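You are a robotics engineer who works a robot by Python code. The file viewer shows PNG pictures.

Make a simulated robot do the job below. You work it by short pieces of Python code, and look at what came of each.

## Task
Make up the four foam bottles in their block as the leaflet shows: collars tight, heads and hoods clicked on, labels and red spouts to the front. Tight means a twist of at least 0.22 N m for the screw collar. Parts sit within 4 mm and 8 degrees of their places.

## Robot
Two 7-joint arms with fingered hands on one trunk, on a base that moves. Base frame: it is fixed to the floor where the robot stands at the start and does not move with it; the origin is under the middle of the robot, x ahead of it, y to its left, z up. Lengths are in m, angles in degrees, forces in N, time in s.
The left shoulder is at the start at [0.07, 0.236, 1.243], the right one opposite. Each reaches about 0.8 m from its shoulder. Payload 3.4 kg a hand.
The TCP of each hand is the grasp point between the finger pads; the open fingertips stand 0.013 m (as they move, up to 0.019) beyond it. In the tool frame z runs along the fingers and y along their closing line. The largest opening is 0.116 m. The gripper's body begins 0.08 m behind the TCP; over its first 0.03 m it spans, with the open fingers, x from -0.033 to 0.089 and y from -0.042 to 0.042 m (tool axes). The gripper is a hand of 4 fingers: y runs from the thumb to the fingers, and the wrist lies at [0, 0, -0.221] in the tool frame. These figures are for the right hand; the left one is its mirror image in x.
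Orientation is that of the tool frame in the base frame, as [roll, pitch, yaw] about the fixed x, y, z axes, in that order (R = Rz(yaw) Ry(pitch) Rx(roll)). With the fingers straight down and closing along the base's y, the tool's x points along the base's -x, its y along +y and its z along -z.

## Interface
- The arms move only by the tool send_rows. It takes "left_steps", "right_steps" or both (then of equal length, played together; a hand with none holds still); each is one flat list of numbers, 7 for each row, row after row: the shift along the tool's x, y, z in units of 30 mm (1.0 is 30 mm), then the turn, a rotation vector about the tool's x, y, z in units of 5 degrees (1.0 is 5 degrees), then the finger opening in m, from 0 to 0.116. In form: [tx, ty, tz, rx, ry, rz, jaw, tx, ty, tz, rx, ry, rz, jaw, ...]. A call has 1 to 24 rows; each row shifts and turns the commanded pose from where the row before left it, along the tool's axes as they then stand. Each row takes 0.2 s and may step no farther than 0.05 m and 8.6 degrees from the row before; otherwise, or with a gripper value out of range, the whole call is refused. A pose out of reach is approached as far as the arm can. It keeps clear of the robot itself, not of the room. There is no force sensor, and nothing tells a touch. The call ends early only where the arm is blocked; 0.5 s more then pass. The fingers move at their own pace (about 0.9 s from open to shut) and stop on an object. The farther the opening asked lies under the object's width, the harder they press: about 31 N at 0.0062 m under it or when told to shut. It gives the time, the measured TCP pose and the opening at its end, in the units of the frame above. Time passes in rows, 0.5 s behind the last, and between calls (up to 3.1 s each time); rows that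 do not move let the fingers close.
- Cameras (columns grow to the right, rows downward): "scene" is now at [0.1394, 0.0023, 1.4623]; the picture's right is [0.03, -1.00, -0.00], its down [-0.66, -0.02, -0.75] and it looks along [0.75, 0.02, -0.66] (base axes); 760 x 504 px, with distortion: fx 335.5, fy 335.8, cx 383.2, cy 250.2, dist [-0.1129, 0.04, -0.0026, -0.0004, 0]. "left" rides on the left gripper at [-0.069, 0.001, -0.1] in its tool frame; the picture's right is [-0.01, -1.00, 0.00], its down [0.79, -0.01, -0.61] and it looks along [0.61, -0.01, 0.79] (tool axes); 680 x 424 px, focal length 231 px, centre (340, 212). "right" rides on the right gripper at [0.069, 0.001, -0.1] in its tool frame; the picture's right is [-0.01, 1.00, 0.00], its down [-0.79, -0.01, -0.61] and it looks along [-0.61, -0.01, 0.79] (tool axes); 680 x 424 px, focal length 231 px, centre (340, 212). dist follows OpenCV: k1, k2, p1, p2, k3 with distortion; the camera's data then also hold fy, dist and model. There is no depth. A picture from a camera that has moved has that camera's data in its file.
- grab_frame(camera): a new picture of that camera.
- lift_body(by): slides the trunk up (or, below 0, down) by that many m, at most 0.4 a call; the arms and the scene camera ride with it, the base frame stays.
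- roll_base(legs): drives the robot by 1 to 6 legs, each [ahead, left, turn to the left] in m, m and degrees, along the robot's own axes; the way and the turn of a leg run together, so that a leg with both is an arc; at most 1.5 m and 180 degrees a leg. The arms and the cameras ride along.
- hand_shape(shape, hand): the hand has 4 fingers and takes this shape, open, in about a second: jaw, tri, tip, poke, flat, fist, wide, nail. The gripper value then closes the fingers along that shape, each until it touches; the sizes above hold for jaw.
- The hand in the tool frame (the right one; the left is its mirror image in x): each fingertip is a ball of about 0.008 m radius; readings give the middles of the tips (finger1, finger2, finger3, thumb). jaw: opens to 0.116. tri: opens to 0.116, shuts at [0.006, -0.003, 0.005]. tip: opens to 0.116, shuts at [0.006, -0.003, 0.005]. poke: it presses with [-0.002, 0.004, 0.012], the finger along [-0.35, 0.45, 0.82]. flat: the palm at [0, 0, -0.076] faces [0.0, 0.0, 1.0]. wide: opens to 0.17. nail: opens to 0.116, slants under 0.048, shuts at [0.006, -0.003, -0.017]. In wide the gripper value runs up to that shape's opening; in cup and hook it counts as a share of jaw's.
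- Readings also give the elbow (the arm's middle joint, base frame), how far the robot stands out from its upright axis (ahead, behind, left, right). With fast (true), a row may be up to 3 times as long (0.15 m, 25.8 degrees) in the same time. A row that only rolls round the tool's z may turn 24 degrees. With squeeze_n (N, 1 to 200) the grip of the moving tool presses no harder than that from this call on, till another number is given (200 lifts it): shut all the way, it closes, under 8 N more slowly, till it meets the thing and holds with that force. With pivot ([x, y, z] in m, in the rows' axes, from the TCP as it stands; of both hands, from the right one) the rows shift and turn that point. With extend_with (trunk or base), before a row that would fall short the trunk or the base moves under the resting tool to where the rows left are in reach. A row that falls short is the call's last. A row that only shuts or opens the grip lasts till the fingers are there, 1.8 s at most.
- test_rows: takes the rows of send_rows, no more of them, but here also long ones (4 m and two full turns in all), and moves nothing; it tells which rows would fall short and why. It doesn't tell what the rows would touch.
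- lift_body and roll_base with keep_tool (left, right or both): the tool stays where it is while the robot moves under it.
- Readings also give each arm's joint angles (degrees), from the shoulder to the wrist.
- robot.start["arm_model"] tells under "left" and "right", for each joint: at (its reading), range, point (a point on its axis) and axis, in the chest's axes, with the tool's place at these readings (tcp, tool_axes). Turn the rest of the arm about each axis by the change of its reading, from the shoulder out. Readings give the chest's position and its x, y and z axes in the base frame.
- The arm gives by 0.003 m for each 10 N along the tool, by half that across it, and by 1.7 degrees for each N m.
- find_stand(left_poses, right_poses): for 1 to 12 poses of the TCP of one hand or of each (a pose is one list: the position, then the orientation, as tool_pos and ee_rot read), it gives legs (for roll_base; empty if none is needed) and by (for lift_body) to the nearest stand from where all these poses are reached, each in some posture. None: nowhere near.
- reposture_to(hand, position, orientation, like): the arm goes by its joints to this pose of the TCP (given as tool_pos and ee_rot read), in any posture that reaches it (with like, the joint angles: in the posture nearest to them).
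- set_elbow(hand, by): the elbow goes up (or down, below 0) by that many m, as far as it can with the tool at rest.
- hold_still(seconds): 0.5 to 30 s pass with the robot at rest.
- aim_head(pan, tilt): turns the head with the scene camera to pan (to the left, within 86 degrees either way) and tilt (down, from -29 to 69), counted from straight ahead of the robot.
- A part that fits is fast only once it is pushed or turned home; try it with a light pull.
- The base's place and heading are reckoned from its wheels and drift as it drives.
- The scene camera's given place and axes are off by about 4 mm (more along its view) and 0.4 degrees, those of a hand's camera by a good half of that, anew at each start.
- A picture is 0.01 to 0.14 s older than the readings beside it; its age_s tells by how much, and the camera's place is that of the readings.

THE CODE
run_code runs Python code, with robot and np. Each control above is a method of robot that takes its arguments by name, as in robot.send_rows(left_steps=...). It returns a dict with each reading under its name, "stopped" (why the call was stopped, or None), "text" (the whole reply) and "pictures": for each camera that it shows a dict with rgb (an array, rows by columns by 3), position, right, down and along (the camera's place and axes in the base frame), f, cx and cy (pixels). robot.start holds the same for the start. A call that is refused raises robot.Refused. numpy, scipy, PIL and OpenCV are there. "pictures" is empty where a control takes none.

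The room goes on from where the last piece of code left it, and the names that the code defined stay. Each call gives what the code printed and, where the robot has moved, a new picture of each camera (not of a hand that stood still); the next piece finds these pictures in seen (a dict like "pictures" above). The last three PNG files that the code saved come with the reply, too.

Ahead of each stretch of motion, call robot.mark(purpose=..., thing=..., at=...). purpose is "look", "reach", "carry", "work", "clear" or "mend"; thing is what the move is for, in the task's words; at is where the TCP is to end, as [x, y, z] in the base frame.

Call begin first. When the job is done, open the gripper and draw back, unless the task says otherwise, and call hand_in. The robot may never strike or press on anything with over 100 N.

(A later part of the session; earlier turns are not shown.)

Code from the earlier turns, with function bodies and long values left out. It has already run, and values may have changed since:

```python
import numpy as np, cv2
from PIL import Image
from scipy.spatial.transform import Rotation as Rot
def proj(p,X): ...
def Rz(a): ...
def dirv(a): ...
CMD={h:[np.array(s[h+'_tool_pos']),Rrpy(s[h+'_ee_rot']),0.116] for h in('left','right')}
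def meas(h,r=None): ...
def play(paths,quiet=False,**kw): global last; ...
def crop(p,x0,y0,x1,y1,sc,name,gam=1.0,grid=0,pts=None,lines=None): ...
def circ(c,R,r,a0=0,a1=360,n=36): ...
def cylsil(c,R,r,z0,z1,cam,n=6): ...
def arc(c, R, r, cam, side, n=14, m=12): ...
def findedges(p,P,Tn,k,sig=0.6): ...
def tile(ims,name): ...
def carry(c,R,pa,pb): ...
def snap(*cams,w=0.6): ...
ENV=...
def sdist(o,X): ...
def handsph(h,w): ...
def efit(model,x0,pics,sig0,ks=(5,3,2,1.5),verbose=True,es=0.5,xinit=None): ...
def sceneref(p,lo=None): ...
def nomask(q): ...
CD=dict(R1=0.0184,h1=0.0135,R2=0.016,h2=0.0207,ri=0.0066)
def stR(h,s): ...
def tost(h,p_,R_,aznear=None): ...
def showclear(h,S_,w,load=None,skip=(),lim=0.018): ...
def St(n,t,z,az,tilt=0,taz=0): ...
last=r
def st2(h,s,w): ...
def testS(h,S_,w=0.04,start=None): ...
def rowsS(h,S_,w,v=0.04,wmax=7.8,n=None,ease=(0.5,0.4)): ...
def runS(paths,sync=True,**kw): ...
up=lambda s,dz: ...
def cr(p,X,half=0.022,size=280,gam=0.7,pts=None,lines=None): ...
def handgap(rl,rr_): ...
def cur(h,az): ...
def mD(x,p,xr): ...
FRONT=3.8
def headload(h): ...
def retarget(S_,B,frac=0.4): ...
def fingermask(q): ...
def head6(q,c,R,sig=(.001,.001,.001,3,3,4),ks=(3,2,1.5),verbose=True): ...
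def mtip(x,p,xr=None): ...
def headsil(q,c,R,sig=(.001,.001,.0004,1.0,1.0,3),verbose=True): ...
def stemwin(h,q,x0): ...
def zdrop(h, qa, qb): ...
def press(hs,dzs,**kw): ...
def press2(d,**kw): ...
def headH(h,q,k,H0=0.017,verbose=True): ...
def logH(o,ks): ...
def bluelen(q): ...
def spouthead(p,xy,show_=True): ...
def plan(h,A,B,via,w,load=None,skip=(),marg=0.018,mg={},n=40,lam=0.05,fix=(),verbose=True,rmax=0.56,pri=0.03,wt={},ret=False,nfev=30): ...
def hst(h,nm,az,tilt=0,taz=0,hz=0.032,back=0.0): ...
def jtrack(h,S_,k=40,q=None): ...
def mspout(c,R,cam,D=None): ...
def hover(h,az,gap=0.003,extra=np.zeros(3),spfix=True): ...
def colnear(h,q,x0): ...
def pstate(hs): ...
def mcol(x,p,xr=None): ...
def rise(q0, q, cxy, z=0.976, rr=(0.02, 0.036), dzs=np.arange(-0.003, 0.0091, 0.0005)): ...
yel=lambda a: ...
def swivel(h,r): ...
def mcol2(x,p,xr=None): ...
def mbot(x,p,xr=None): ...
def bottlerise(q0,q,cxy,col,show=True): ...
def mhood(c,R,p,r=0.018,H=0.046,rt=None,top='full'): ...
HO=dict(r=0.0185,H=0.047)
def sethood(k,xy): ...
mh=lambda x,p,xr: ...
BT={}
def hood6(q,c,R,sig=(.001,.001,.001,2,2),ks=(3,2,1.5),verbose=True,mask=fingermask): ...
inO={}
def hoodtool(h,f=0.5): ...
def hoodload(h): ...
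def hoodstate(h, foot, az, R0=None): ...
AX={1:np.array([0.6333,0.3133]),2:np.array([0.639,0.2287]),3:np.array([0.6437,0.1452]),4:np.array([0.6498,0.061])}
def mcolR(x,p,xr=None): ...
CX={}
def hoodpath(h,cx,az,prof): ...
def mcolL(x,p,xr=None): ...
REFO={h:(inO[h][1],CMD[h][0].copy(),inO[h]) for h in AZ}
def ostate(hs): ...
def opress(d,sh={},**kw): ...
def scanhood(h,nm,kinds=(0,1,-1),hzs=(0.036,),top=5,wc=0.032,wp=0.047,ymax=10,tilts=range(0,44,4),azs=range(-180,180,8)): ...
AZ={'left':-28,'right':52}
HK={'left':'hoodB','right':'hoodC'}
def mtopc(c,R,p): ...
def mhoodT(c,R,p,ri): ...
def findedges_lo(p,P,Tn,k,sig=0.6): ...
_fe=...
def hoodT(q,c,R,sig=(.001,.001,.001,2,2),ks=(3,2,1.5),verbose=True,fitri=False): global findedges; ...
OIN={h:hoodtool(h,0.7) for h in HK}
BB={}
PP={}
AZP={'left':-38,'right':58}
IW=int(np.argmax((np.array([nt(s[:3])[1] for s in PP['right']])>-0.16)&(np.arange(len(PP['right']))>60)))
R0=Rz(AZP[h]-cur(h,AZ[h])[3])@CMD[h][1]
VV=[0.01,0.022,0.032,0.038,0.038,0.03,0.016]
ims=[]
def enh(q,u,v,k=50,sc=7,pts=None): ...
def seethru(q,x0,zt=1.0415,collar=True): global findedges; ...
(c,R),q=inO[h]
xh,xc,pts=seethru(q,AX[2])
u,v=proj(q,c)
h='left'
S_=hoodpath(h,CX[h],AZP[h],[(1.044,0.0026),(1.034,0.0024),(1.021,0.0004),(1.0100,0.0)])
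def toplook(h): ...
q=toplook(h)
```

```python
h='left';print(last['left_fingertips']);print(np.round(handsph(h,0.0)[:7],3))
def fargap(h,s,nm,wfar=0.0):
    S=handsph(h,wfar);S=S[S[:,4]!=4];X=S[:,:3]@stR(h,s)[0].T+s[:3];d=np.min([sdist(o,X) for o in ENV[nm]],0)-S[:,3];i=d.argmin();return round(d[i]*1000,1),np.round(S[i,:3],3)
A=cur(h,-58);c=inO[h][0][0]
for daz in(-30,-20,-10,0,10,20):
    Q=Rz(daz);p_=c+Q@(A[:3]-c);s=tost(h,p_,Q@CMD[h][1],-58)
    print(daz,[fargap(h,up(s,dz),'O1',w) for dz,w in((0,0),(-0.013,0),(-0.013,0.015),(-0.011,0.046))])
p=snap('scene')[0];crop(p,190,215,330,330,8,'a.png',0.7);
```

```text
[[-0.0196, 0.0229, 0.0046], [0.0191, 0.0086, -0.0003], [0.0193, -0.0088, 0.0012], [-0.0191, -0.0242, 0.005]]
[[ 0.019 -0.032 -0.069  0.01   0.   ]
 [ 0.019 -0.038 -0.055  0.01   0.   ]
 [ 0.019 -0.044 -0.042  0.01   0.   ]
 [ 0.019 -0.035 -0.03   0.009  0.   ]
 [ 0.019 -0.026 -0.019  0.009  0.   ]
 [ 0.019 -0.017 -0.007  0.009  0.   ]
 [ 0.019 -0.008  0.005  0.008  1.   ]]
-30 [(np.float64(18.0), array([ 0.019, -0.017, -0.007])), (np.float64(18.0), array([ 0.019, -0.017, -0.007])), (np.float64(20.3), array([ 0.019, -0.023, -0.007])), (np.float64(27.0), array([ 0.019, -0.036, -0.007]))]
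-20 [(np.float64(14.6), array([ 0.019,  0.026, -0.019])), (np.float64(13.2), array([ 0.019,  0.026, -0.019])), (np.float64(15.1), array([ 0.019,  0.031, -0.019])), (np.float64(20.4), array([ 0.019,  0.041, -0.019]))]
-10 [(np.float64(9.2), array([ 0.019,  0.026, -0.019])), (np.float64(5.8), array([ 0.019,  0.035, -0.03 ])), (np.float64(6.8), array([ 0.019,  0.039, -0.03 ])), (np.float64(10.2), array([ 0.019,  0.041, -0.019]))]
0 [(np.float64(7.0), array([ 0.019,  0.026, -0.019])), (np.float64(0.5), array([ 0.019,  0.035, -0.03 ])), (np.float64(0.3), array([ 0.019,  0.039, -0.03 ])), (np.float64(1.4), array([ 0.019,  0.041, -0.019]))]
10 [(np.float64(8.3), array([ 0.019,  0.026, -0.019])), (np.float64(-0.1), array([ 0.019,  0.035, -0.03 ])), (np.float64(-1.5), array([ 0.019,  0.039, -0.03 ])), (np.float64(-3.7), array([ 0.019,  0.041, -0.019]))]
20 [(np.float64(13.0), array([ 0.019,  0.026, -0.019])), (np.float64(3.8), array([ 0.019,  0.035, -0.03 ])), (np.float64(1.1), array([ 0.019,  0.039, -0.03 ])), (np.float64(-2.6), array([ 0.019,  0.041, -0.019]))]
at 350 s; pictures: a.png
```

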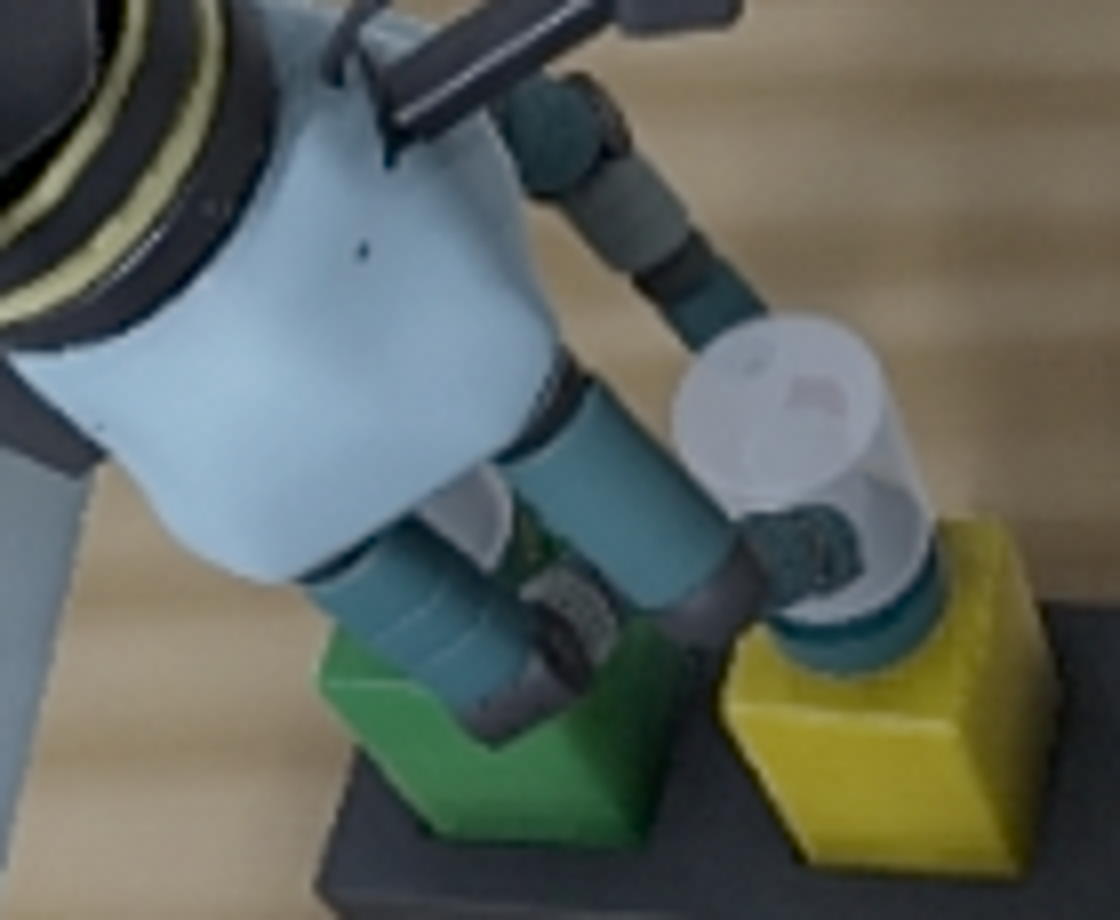

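```python
h='left';(c,R),q=inO[h];p_,R_=CMD[h][:2];cw=c+(p_-q['tcp'][0]);rows=[]
for a,b in((-2.5,0.001),(-7.5,0.0018),(-13,0.0018),(-18,0.0012),(-20,0.0004)):
    Q=Rz(a);rows.append([cw+Q@(p_-cw)+b*dirv(FRONT)+[0,0.0003,0],Q@R_,0.027])
robot.mark(purpose='carry',thing='hood over the yellow head',at=[float(v) for v in rows[-1][0]])
play({h:rows});AZP[h]=-78
q=toplook(h)
```

```text
left pos [0.6329 0.2502 1.0428] nt [0.6715 0.1108 1.0428] err mm [-2.4 -0.1 -0.1] rot err [ 0.24 -0.12  0.23] open 0.0274 q [84.0, 62.1, -82.0, 128.1, -84.7, 74.5, -114.9] elbow nt [0.5107 0.4519 1.233 ]
t 352.0 stopped None chest [0.285, 0.0467, 1.2437]
hood foot [0.6396 0.2286 1.0103] tilt [-0.9 -0.5] in tool [-22.2  -0.    4.7] ri 0.0163
hood axis - head top [ 0.5 -0.2]
at 352 s; pictures: scene, left, a.png
```

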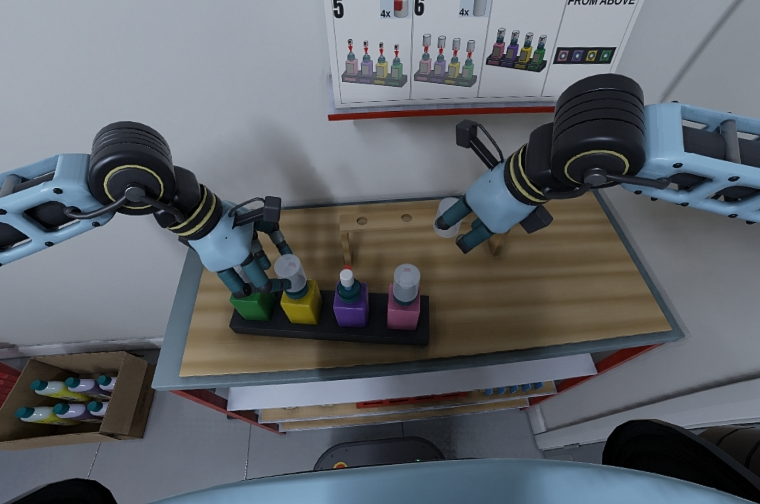

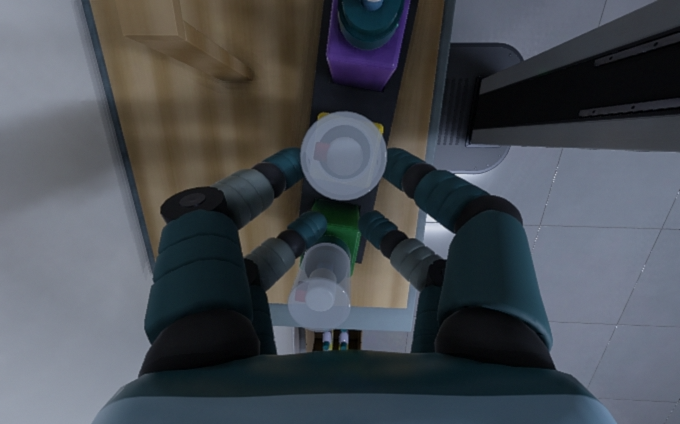

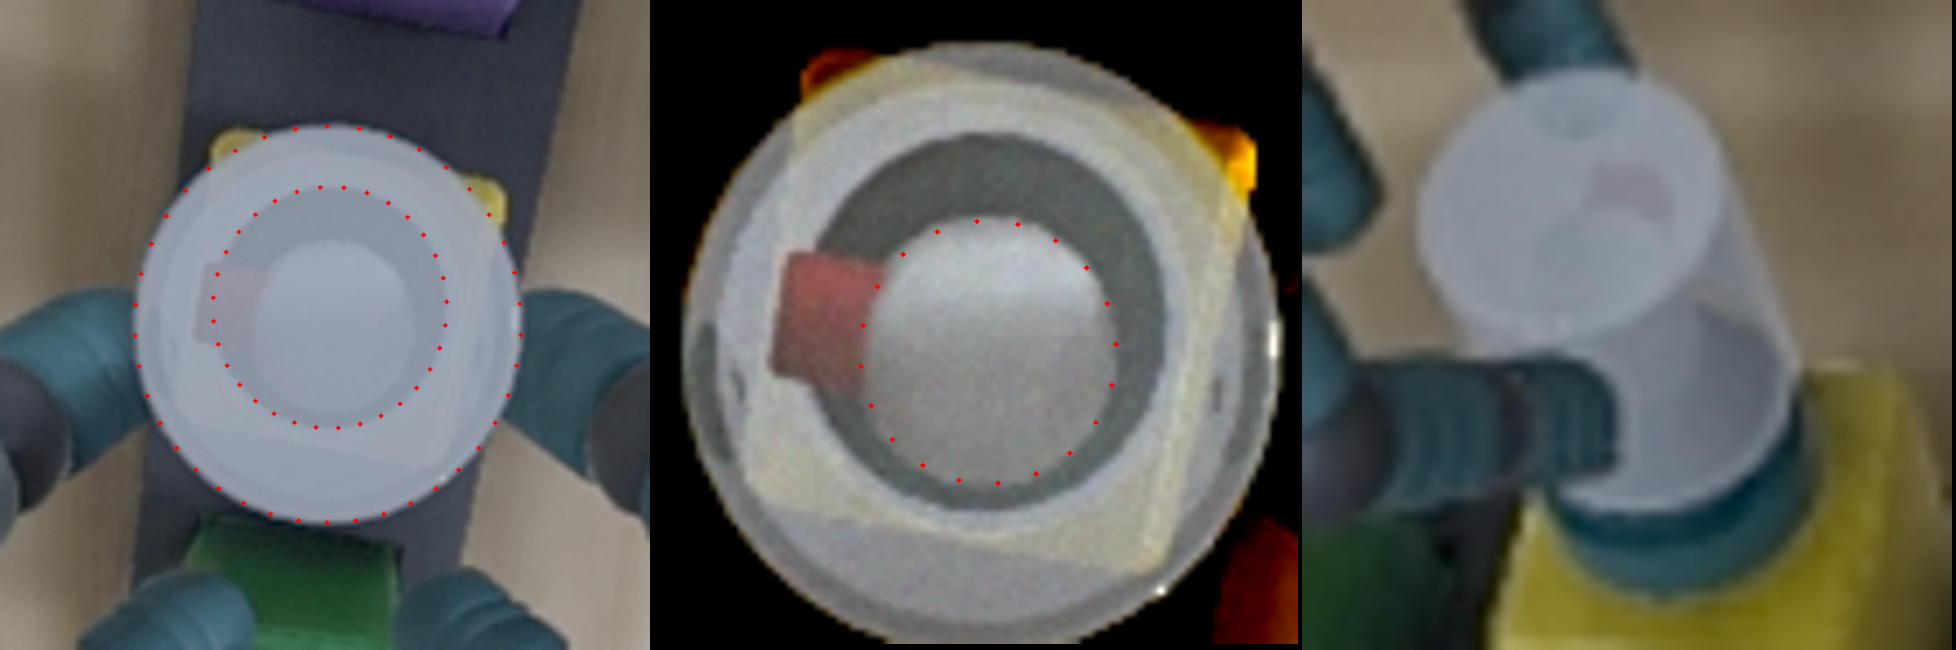

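```python
h='left';REFO[h]=(inO[h][1],CMD[h][0].copy(),inO[h])
def tstate(h):
    q0,p0,_=REFO[h];q=zdrop(h,q0,snap(h)[0]);cmd=(CMD[h][0]-p0)*1000;act=(q['tcp'][0]-q0['tcp'][0])*1000
    print(h,'cmd',np.round(cmd,1),'seen',np.round(act,1),'reading err',np.round((meas(h)[0]-CMD[h][0])*1000,1),'force ~%.0f N'%((act[2]-cmd[2])/0.28))
    hh,im=hoodT(q,*carry(*inO[h][0],inO[h][1],q),sig=(.0007,.0007,.002,1.5,1.5));inO[h]=(hh,q);u,v=proj(q,hh[0])
    tile([enh(q,u,v,50,6),cr(snap('scene')[0],np.r_[CX[h],1.015],half=0.04,size=700)],'a.png');return q
def tpress(h,dz,sh=(0,0),**kw):
    play({h:[[CMD[h][0]+np.r_[sh,-z],CMD[h][1],CMD[h][2]] for z in np.cumsum(dz)]},quiet=True,**kw);return tstate(h)
robot.mark(purpose='work',thing='press the hood onto the yellow collar',at=[float(v) for v in CMD[h][0]-[0,0,0.019]])
q=tpress(h,[0.0015,0.003,0.003,0.002],(-0.0004,0.0005))
```

```text
left cmd [-0.4  0.5 -9.5] seen [-1.1  1.1 -9.1] reading err [-1.5 -0.6  0.7] force ~1 N
hood foot [0.6383 0.2301 1.0018] tilt [-0.5 -1.6] in tool [-22.6   0.2   4.2] ri 0.0163
at 353 s; pictures: scene, left, a.png
```

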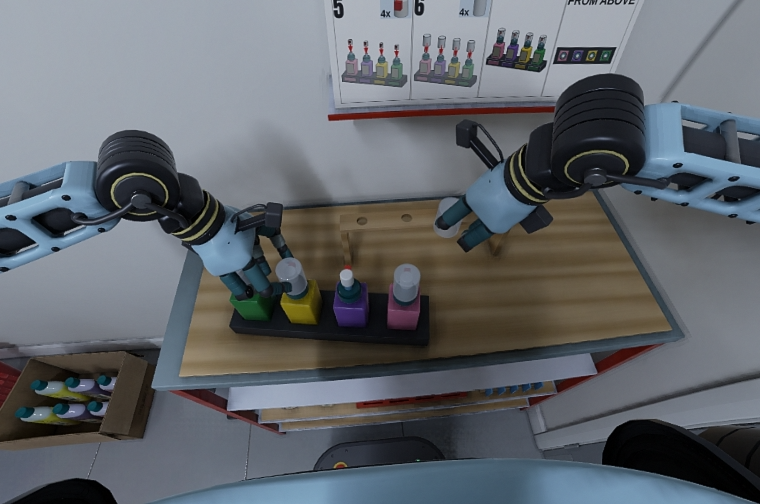

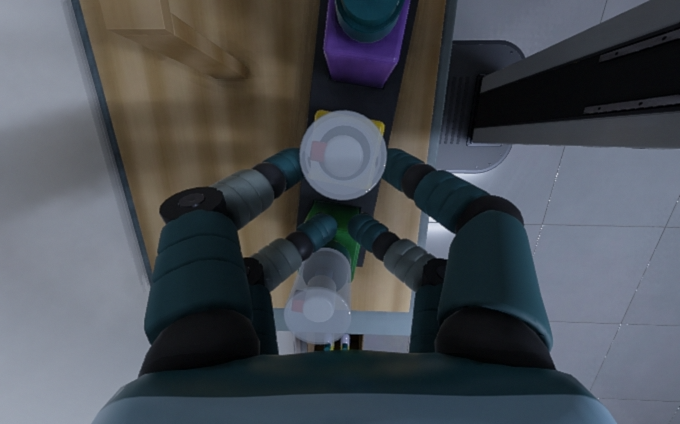

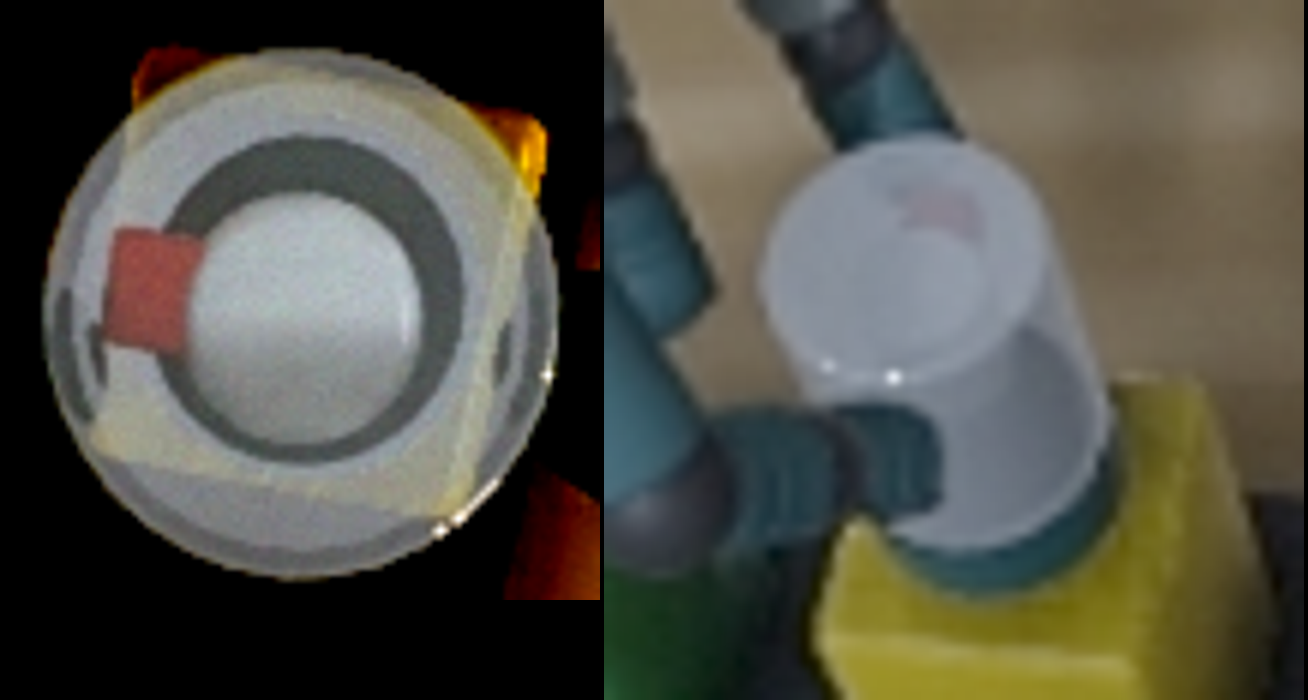

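```python
q=tpress(h,[0.003,0.003,0.003],(0,0.0005),squeeze_n=22)
```

```text
left cmd [ -0.4   1.  -18.5] seen [ -1.8   4.1 -12.7] reading err [-1.9  0.8  2.7] force ~21 N
hood foot [0.6378 0.2318 1.0025] tilt [-0.3 -0.4] in tool [-24.6   0.6   0.5] ri 0.0163
at 355 s; pictures: scene, left, a.png
```

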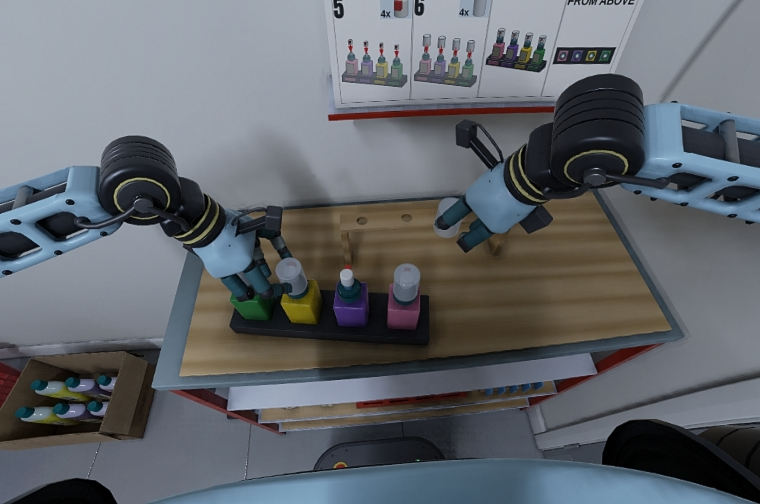

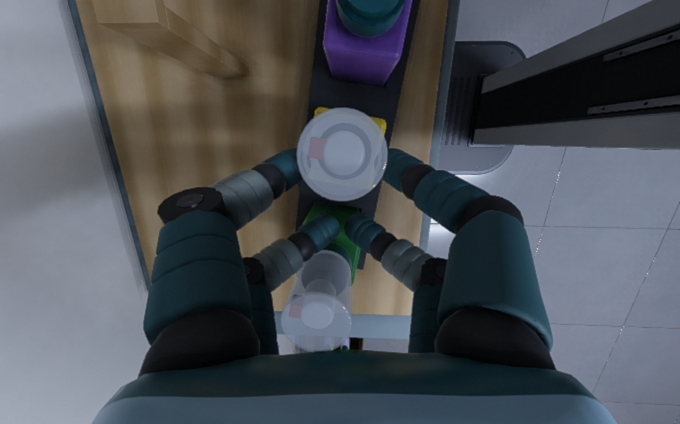

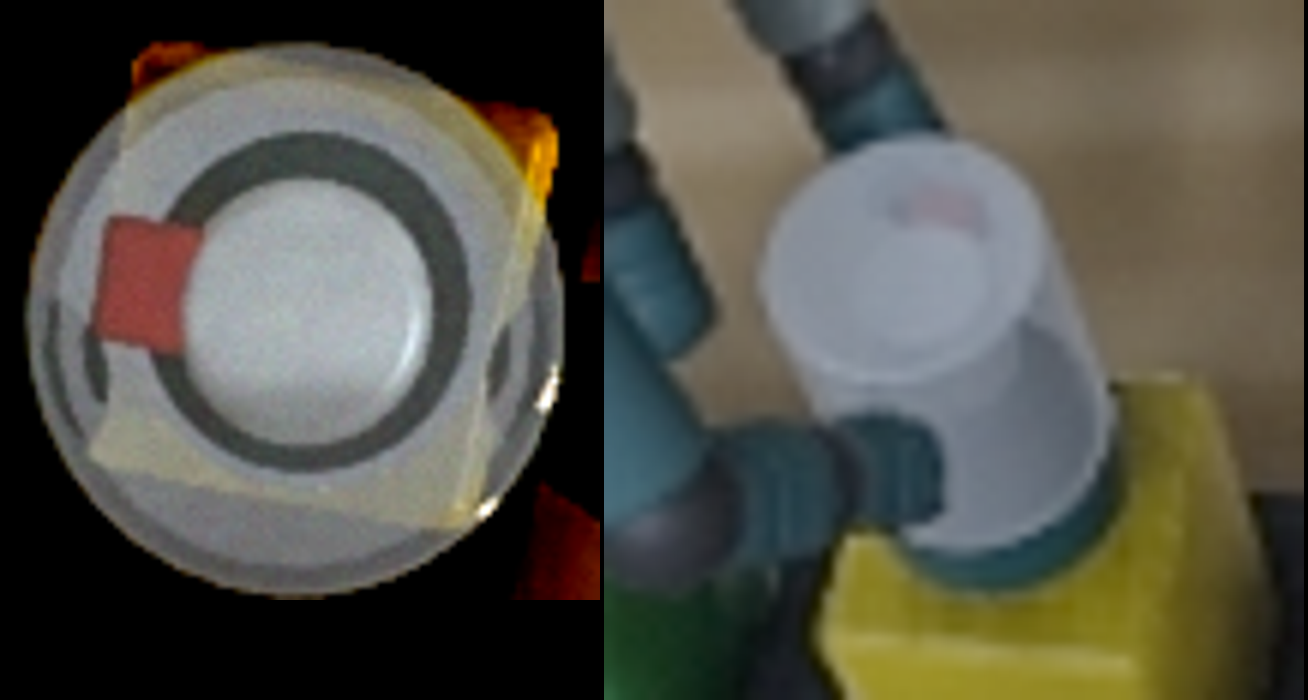

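```python
def hoodgap(p,k,show=True):
    def md(x,p,xr):
        cam=p['position'];R=Rot.from_rotvec(np.radians([x[4],x[5],0])).as_matrix();z=R[:,2];b=x[:3];f=b+z*x[3]
        return [arc(b,R,CD['R1'],cam,1,16,15),arc(f,R,HO['r'],cam,1,16,15),arc(f+z*HO['H'],R,HO['r'],cam,-1,20,-20)]+cylsil(f,R,HO['r'],0.005,0.04,cam,5)
    x=efit(md,np.r_[BT[k][:2],0.986,0.0145,0,0],[fingermask(p) if 0 else nomask(p)],[.002,.002,.0007,.003,.7,.7],ks=(2,1.5,1.2,1),verbose=False)
    print(k,'axis',np.round(x[:2],4),'collar foot z %.4f'%x[2],'hood foot over it %.1f mm'%(x[3]*1000),'tilt',np.round(x[4:],1))
    return cr(p,x[:3]+[0,0,0.028],half=0.04,size=480,pts=np.vstack([a for a,b in md(x,p,0)]))
ps=snap('scene')[0];ps2=sceneref(ps)
tile([hoodgap(ps2,2),hoodgap(ps2,4)],'a.png')
crop(ps,270,250,430,315,10,'b.png',0.7);
print(last['left_fingertips'],last['left_opening'])
```

```text
cam corr scene [-0.2 -0.3  2.4] [ 0.02 -0.02 -0.03]
2 axis [0.6369 0.2283] collar foot z 0.9860 hood foot over it 13.7 mm tilt [ 0.  -0.3]
4 axis [0.6479 0.0604] collar foot z 0.9858 hood foot over it 14.1 mm tilt [ 0.  -0.3]
[[-0.0192, 0.0228, 0.0044], [0.0189, 0.0087, -0.0001], [0.0192, -0.0089, 0.0004], [-0.0185, -0.0234, 0.0038]] 0.0278
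at 355 s; pictures: a.png, b.png
```

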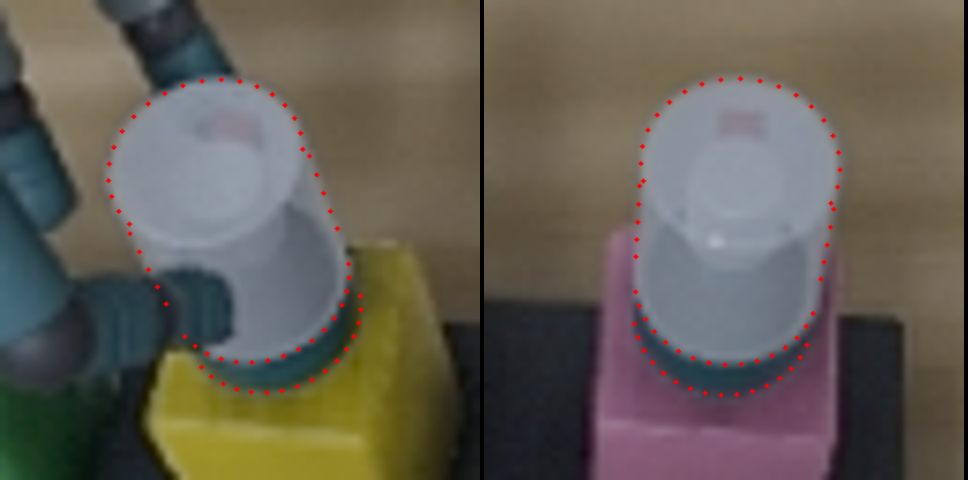

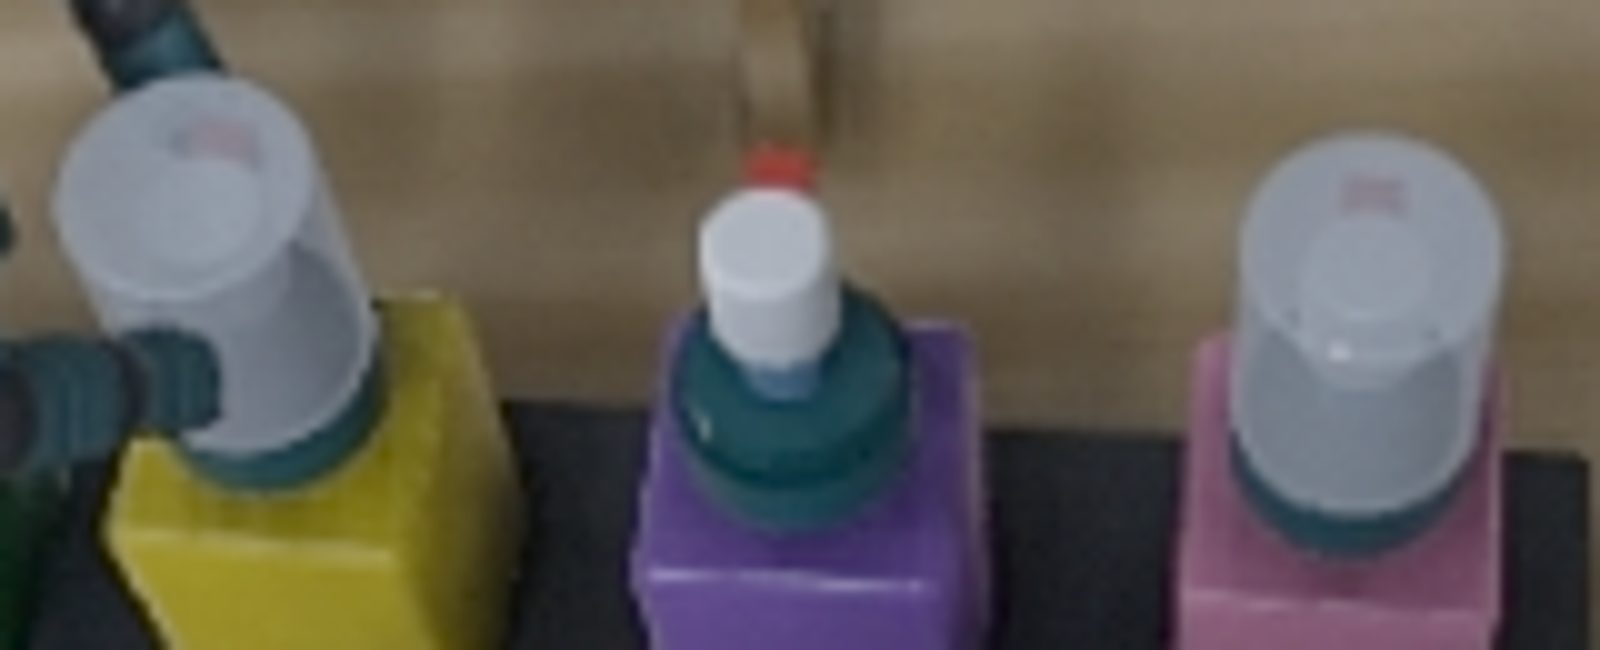

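```python
robot.mark(purpose='work',thing='hood on the yellow bottle (light pull to check the click)',at=[float(v) for v in CMD[h][0]+[0,0,0.012]])
q=tpress(h,[-0.004,-0.004,-0.0035],(0,-0.0005))
ps2=sceneref(snap('scene')[0])
def hoodgap2(p,k,dz):
    def md(x,p,xr):
        cam=p['position'];R=Rot.from_rotvec(np.radians([x[4],x[5],0])).as_matrix();z=R[:,2];b=x[:3];f=b+z*x[3]
        return [arc(b,R,CD['R1'],cam,1,16,15),arc(f,R,HO['r'],cam,1,16,15),arc(f+z*HO['H'],R,HO['r'],cam,-1,20,-20)]+cylsil(f,R,HO['r'],0.005,0.04,cam,5)
    x=efit(md,np.r_[BT[k][:2],0.986+dz,0.014,0,0],[nomask(p)],[.001,.002,.004,.003,.7,.7],ks=(3,2,1.5,1),verbose=False)
    print(k,'axis',np.round(x[:2],4),'collar foot z %.4f'%x[2],'hood foot over it %.1f mm'%(x[3]*1000),'tilt',np.round(x[4:],1))
    return cr(p,np.r_[BT[k][:2],0.99],half=0.06,size=600,pts=np.vstack([a for a,b in md(x,p,0)]))
tile([cr(ps,np.r_[BT[2][:2],0.99],half=0.06,size=600),hoodgap2(ps2,2,0.003)],'b.png')
```

```text
left cmd [-0.4  0.5 -7. ] seen [-0.5  1.1 -7. ] reading err [-1.5 -0.   0.1] force ~0 N
hood foot [0.6387 0.2286 1.006 ] tilt [-0.  -1.1] in tool [-24.4   0.2   2.7] ri 0.0163
cam corr scene [-0.1 -0.2  2.1] [ 0.02 -0.02 -0.04]
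2 axis [0.6371 0.2272] collar foot z 0.9905 hood foot over it 13.8 mm tilt [ 0.5 -0. ]
at 356 s; pictures: scene, left, a.png, b.png
```

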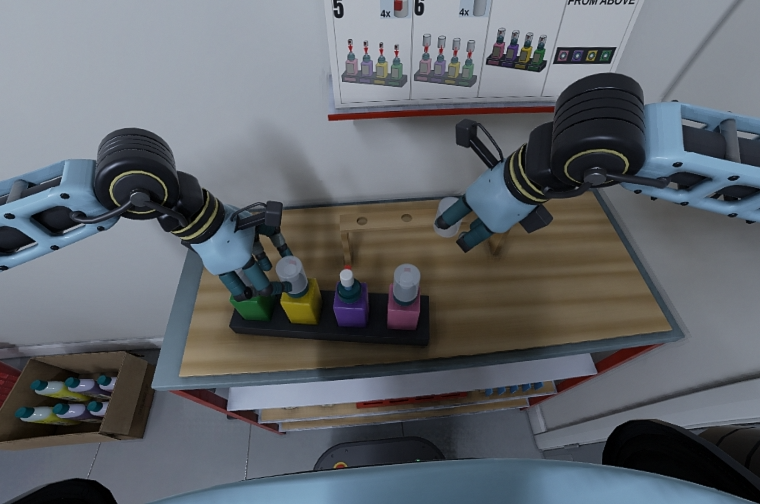

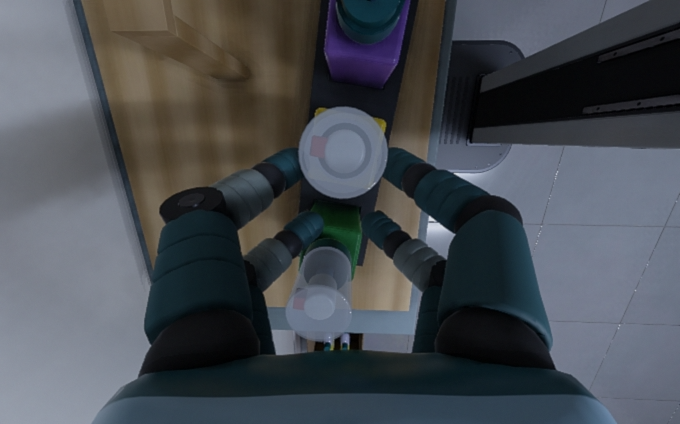

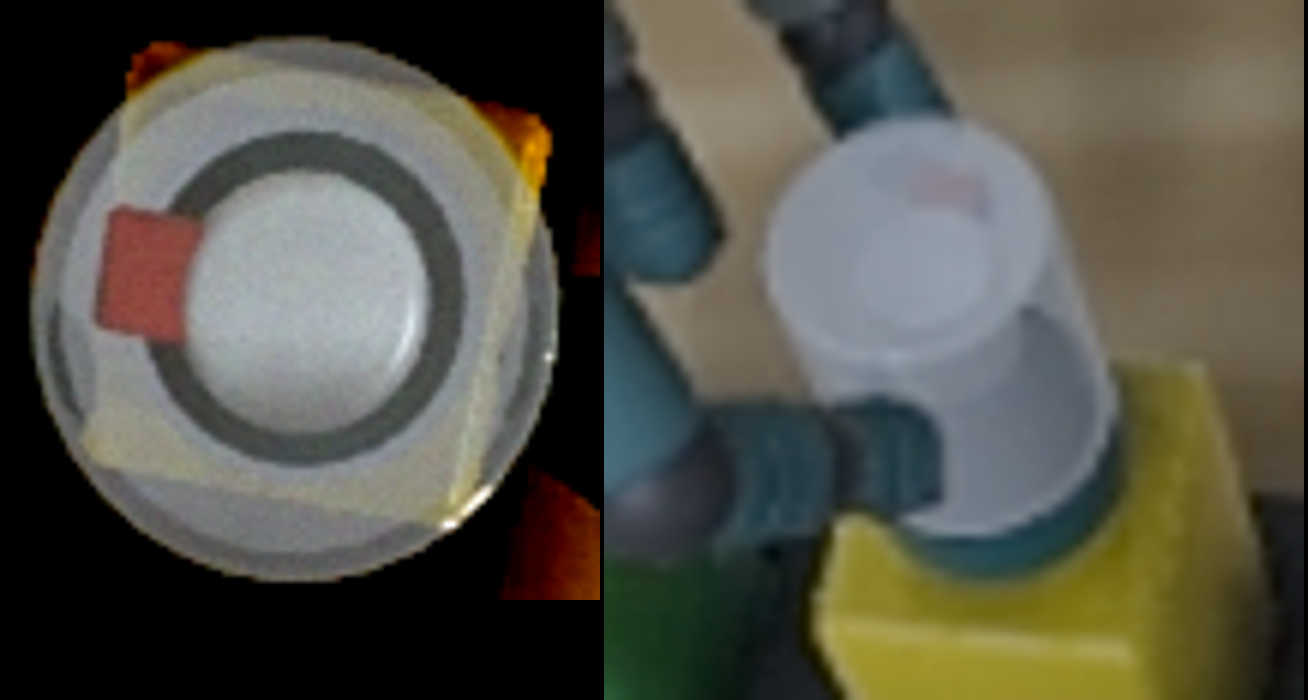

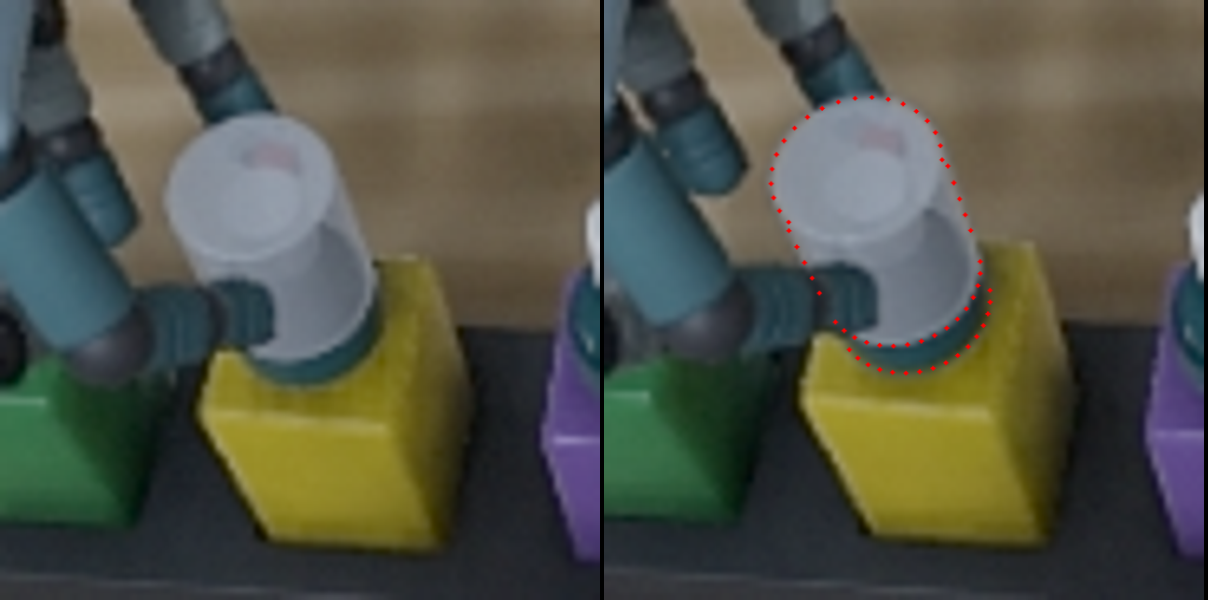

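```python
ENV['O2']=[('cyl',np.r_[AX[2],1.023],0.0185,0.0237)]
h='right';OIN[h]=hoodtool(h,1.0);A=cur(h,55)
for az in(70,78,86,94,102):
    R0=Rz(az-A[3])@CMD[h][1];s=hoodstate(h,np.r_[AX[3],0.996],az,R0);print(az,np.round(np.hypot(*s[4:]),1),[fargap(h,s,'O4',w)[0] for w in(0,0.02,0.05)],fargap(h,s,'O2',0.05)[0])
AZP[h]=86;R0=Rz(AZP[h]-A[3])@CMD[h][1];B=hoodstate(h,np.r_[AX[3]+0.0025*dirv(FRONT)[:2],1.050],AZP[h],R0);BB[h]=B
via=[A*0.6+B*0.4+np.r_[0,0,0.014,0,0,0],A*0.2+B*0.8+np.r_[0,0,0.016,0,0,0]]
SR=plan(h,A,B,via,0.02,hoodload(h),marg=0.018);testS(h,np.vstack([SR,np.linspace(B,up(B,-0.06),20)]),0.027)
h='left';A0=cur(h,-78);A1=up(A0,-0.0045);A2=up(A1,0.04);E=St(0.64,0.30,1.14,-72,14,110)
SL=plan(h,A2,E,[up(A2,0.03)+np.r_[0,0.012,0,0,0,0],(up(A2,0.07)+E)/2],0.052,marg=0.03);SLx=np.vstack([np.linspace(A1,A2,12)[:-1],SL]);showclear(h,SLx,0.052);testS(h,SLx)
P_={'left':(SLx,0.052,[0.02,0.035,0.04,0.03]),'right':(SR,0.027,[0.01,0.022,0.022,0.012],4.0)}
n=max(len(rowsS(h,*a)) for h,a in P_.items());handgap(*[rowsS(h,*P_[h],n=n) for h in('left','right')])
```

```text
70 21.4 [np.float64(1.5), np.float64(1.9), np.float64(3.8)] 50.7
78 21.4 [np.float64(7.1), np.float64(8.9), np.float64(12.5)] 55.3
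86 21.4 [np.float64(13.7), np.float64(16.3), np.float64(21.5)] 59.8
94 21.4 [np.float64(19.6), np.float64(23.0), np.float64(30.1)] 63.8
102 21.4 [np.float64(14.6), np.float64(17.3), np.float64(22.8)] 59.5
right clear: H3/load 10@99, O4/load 18@56 | reach max 0.320
right every row is in reach
right fingertips at the last pose, as now bent (base frame): [[0.667, 0.142, 1.027], [0.655, 0.106, 1.015], [0.628, 0.108, 1.015], [0.62, 0.144, 1.026]]
left clear: all free | reach max 0.325
left clear: O2/tip 7@0, H2/tip 11@0, O2/finger 11@0, H2/finger 15@0 | reach max 0.325
left every row is in reach
left fingertips at the last pose, as now bent (base frame): [[0.588, 0.417, 1.14], [0.571, 0.451, 1.133], [0.536, 0.439, 1.131], [0.543, 0.402, 1.139]]
hand gap mm [167 160 154 149 149 155 164 176 188 201 207]
at 356 s; pictures: scene
```

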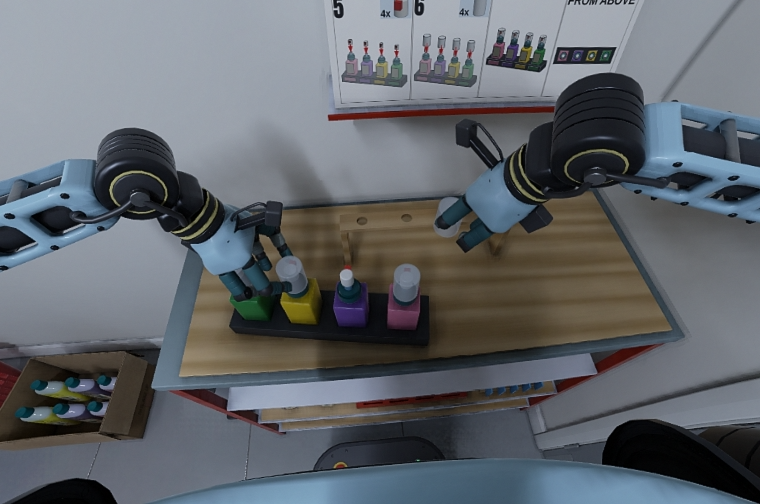

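```python
robot.mark(purpose='clear',thing='hood on the yellow bottle',at=[float(x) for x in E[:3]])
play({'left':[list(st2('left',up(A1,0.002),0.027)),list(st2('left',A1,0.027)),list(st2('left',A1,0.052))]},quiet=True);print(last['left_opening'],last['right_opening'])
h='right';A=cur(h,55);AZP[h]=90;R0=Rz(AZP[h]-A[3])@CMD[h][1];B=hoodstate(h,np.r_[AX[3]+0.0025*dirv(FRONT)[:2],1.050],AZP[h],R0);SR=retarget(SR,B,0.9)
robot.mark(purpose='carry',thing='hood to the purple bottle',at=[float(x) for x in B[:3]])
runS({'left':(SLx,0.052,[0.02,0.035,0.04,0.03]),'right':(SR,0.027,[0.01,0.022,0.022,0.012],4.0)})
q=snap(h)[0];hh,im=hoodT(q,*carry(*inO[h][0],inO[h][1],q),sig=(.001,.001,.001,3,3),ks=(4,3,2,1.5));inO[h]=(hh,q);c,R=hh
xh,xc,pts=seethru(q,AX[3]);print('head',xh,'collar',xc,'foot-head',np.round((c[:2]-xh)*1000,1),'foot-collar',np.round((c[:2]-xc)*1000,1))
u,v=proj(q,c);tile([im,enh(q,u,v,46,7,pts),cr(snap('scene')[0],np.r_[AX[3],1.04],half=0.06,size=650)],'a.png')
```

```text
0.0521 0.0273
left pos [0.5589 0.4279 1.1397] nt [0.6367 0.3001 1.1397] err mm [-3.2 -0.6 -0.3] rot err [-0.32 -0.    0.24] open 0.0521 q [93.6, 91.1, -71.5, 124.4, -66.8, 98.2, -136.3] elbow nt [0.3784 0.4939 1.2531]
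right pos [0.6435 0.1239 1.0841] nt [ 0.6552 -0.0149  1.0841] err mm [-2.6 -1.3  0.2] rot err [ 0.06 -0.27 -0.06] open 0.0287 q [96.3, 37.9, -86.8, 124.8, -86.6, 71.8, -79.6] elbow nt [ 0.5895 -0.3954  1.2682]
t 361.7 stopped None chest [0.2846, 0.0482, 1.2447]
hood foot [0.6455 0.1444 1.0512] tilt [-0.2  0.7] in tool [19.7  0.   4.6] ri 0.0163
head [0.6439 0.1455] collar [0.6439 0.145 ] foot-head [ 1.6 -1. ] foot-collar [ 1.6 -0.6]
at 362 s; pictures: scene, right, left, a.png
```

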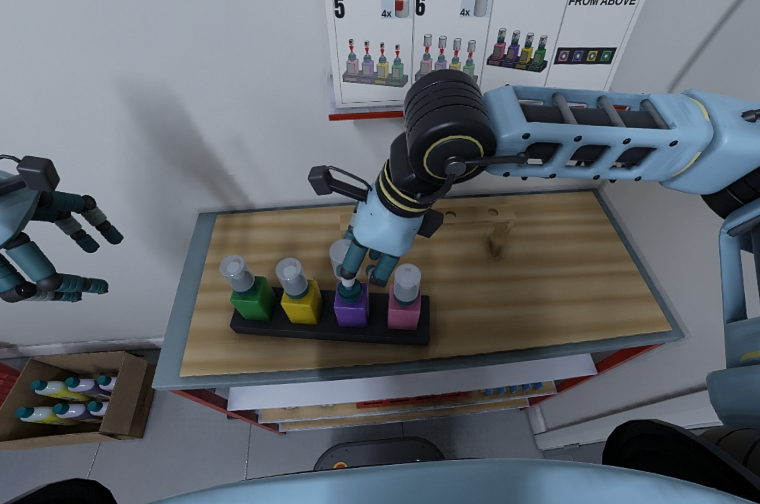

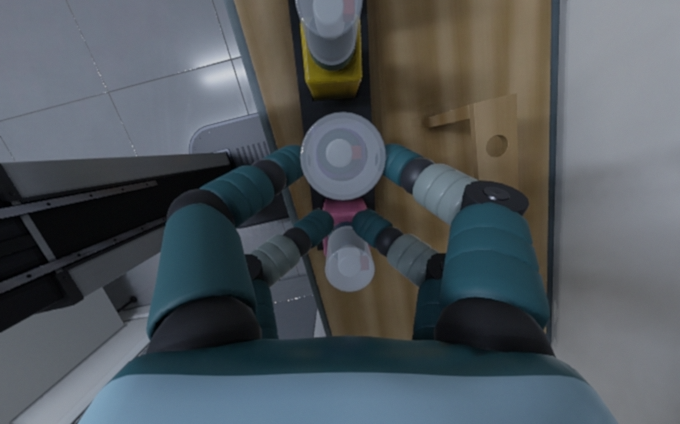

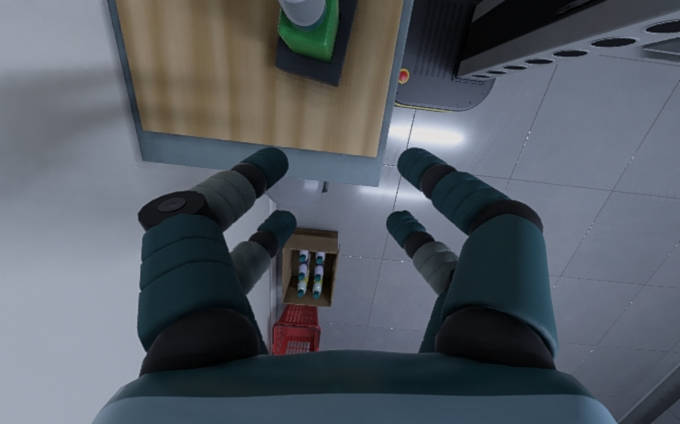

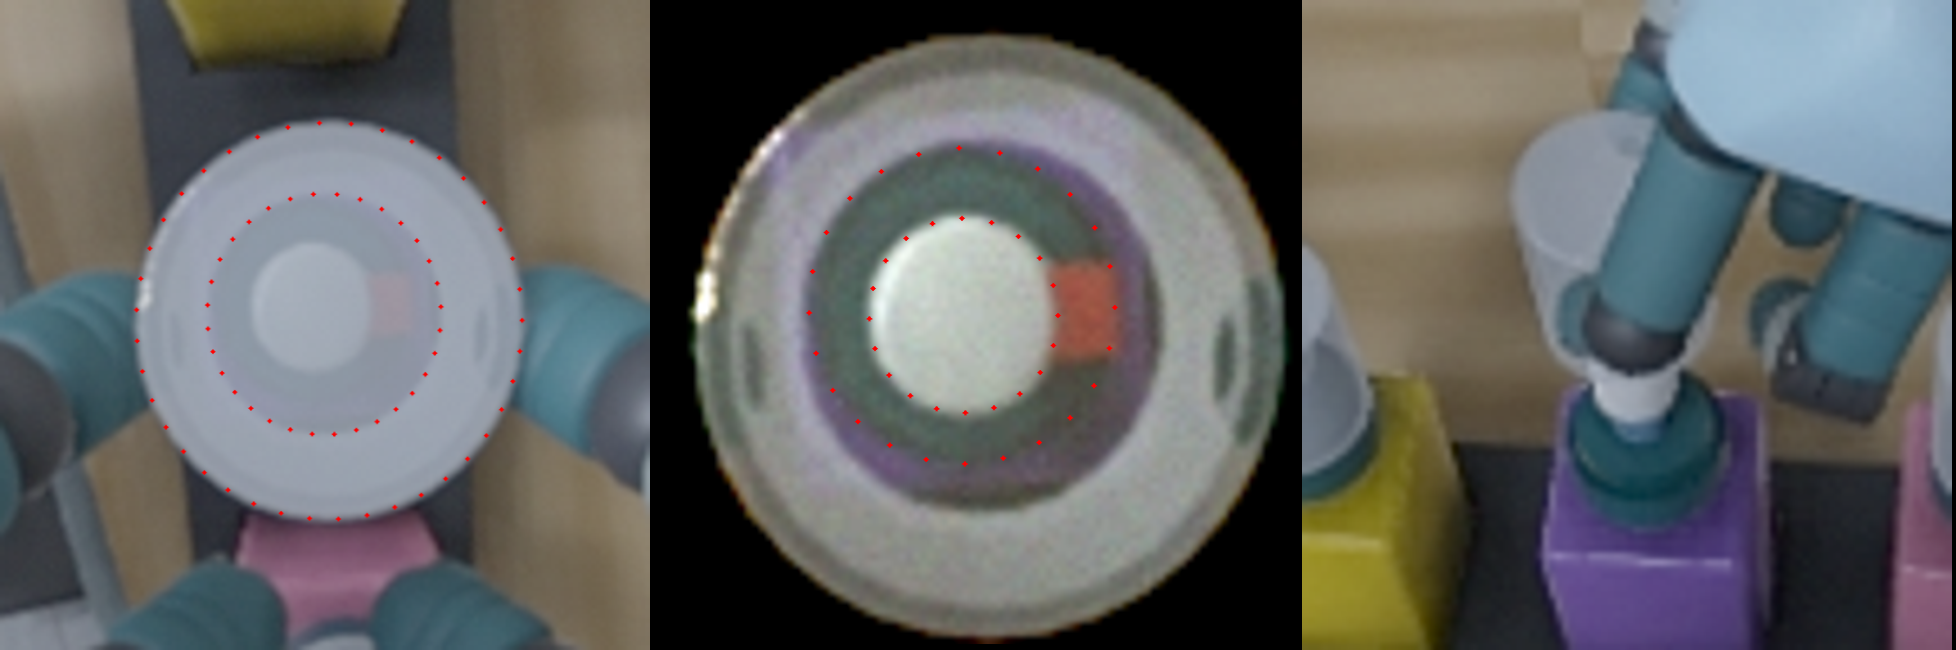

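```python
h='right';CX[h]=np.array([0.6439,0.1455])
S_=hoodpath(h,CX[h],AZP[h],[(1.045,0.0025),(1.034,0.0024),(1.021,0.0005),(1.0100,0.0002)])
robot.mark(purpose='carry',thing='hood over the purple head',at=[float(v) for v in S_[-1][:3]])
runS({h:(S_,0.027,[0.005,0.008,0.008,0.005])})
q=toplook(h)
```

```text
right pos [0.6424 0.1251 1.0439] nt [ 0.6543 -0.0135  1.0439] err mm [-2.4 -1.2  1.2] rot err [ 0.16 -0.27 -0.06] open 0.0263 q [92.1, 37.9, -90.9, 125.5, -93.5, 68.3, -78.8] elbow nt [ 0.5908 -0.396   1.2536]
t 363.9 stopped None chest [0.2846, 0.0482, 1.2447]
hood foot [0.6444 0.1458 1.0102] tilt [-0.1  0.8] in tool [19.9  0.2  4.7] ri 0.0163
hood axis - head top [0.7 0.2]
at 364 s; pictures: scene, right, a.png
```

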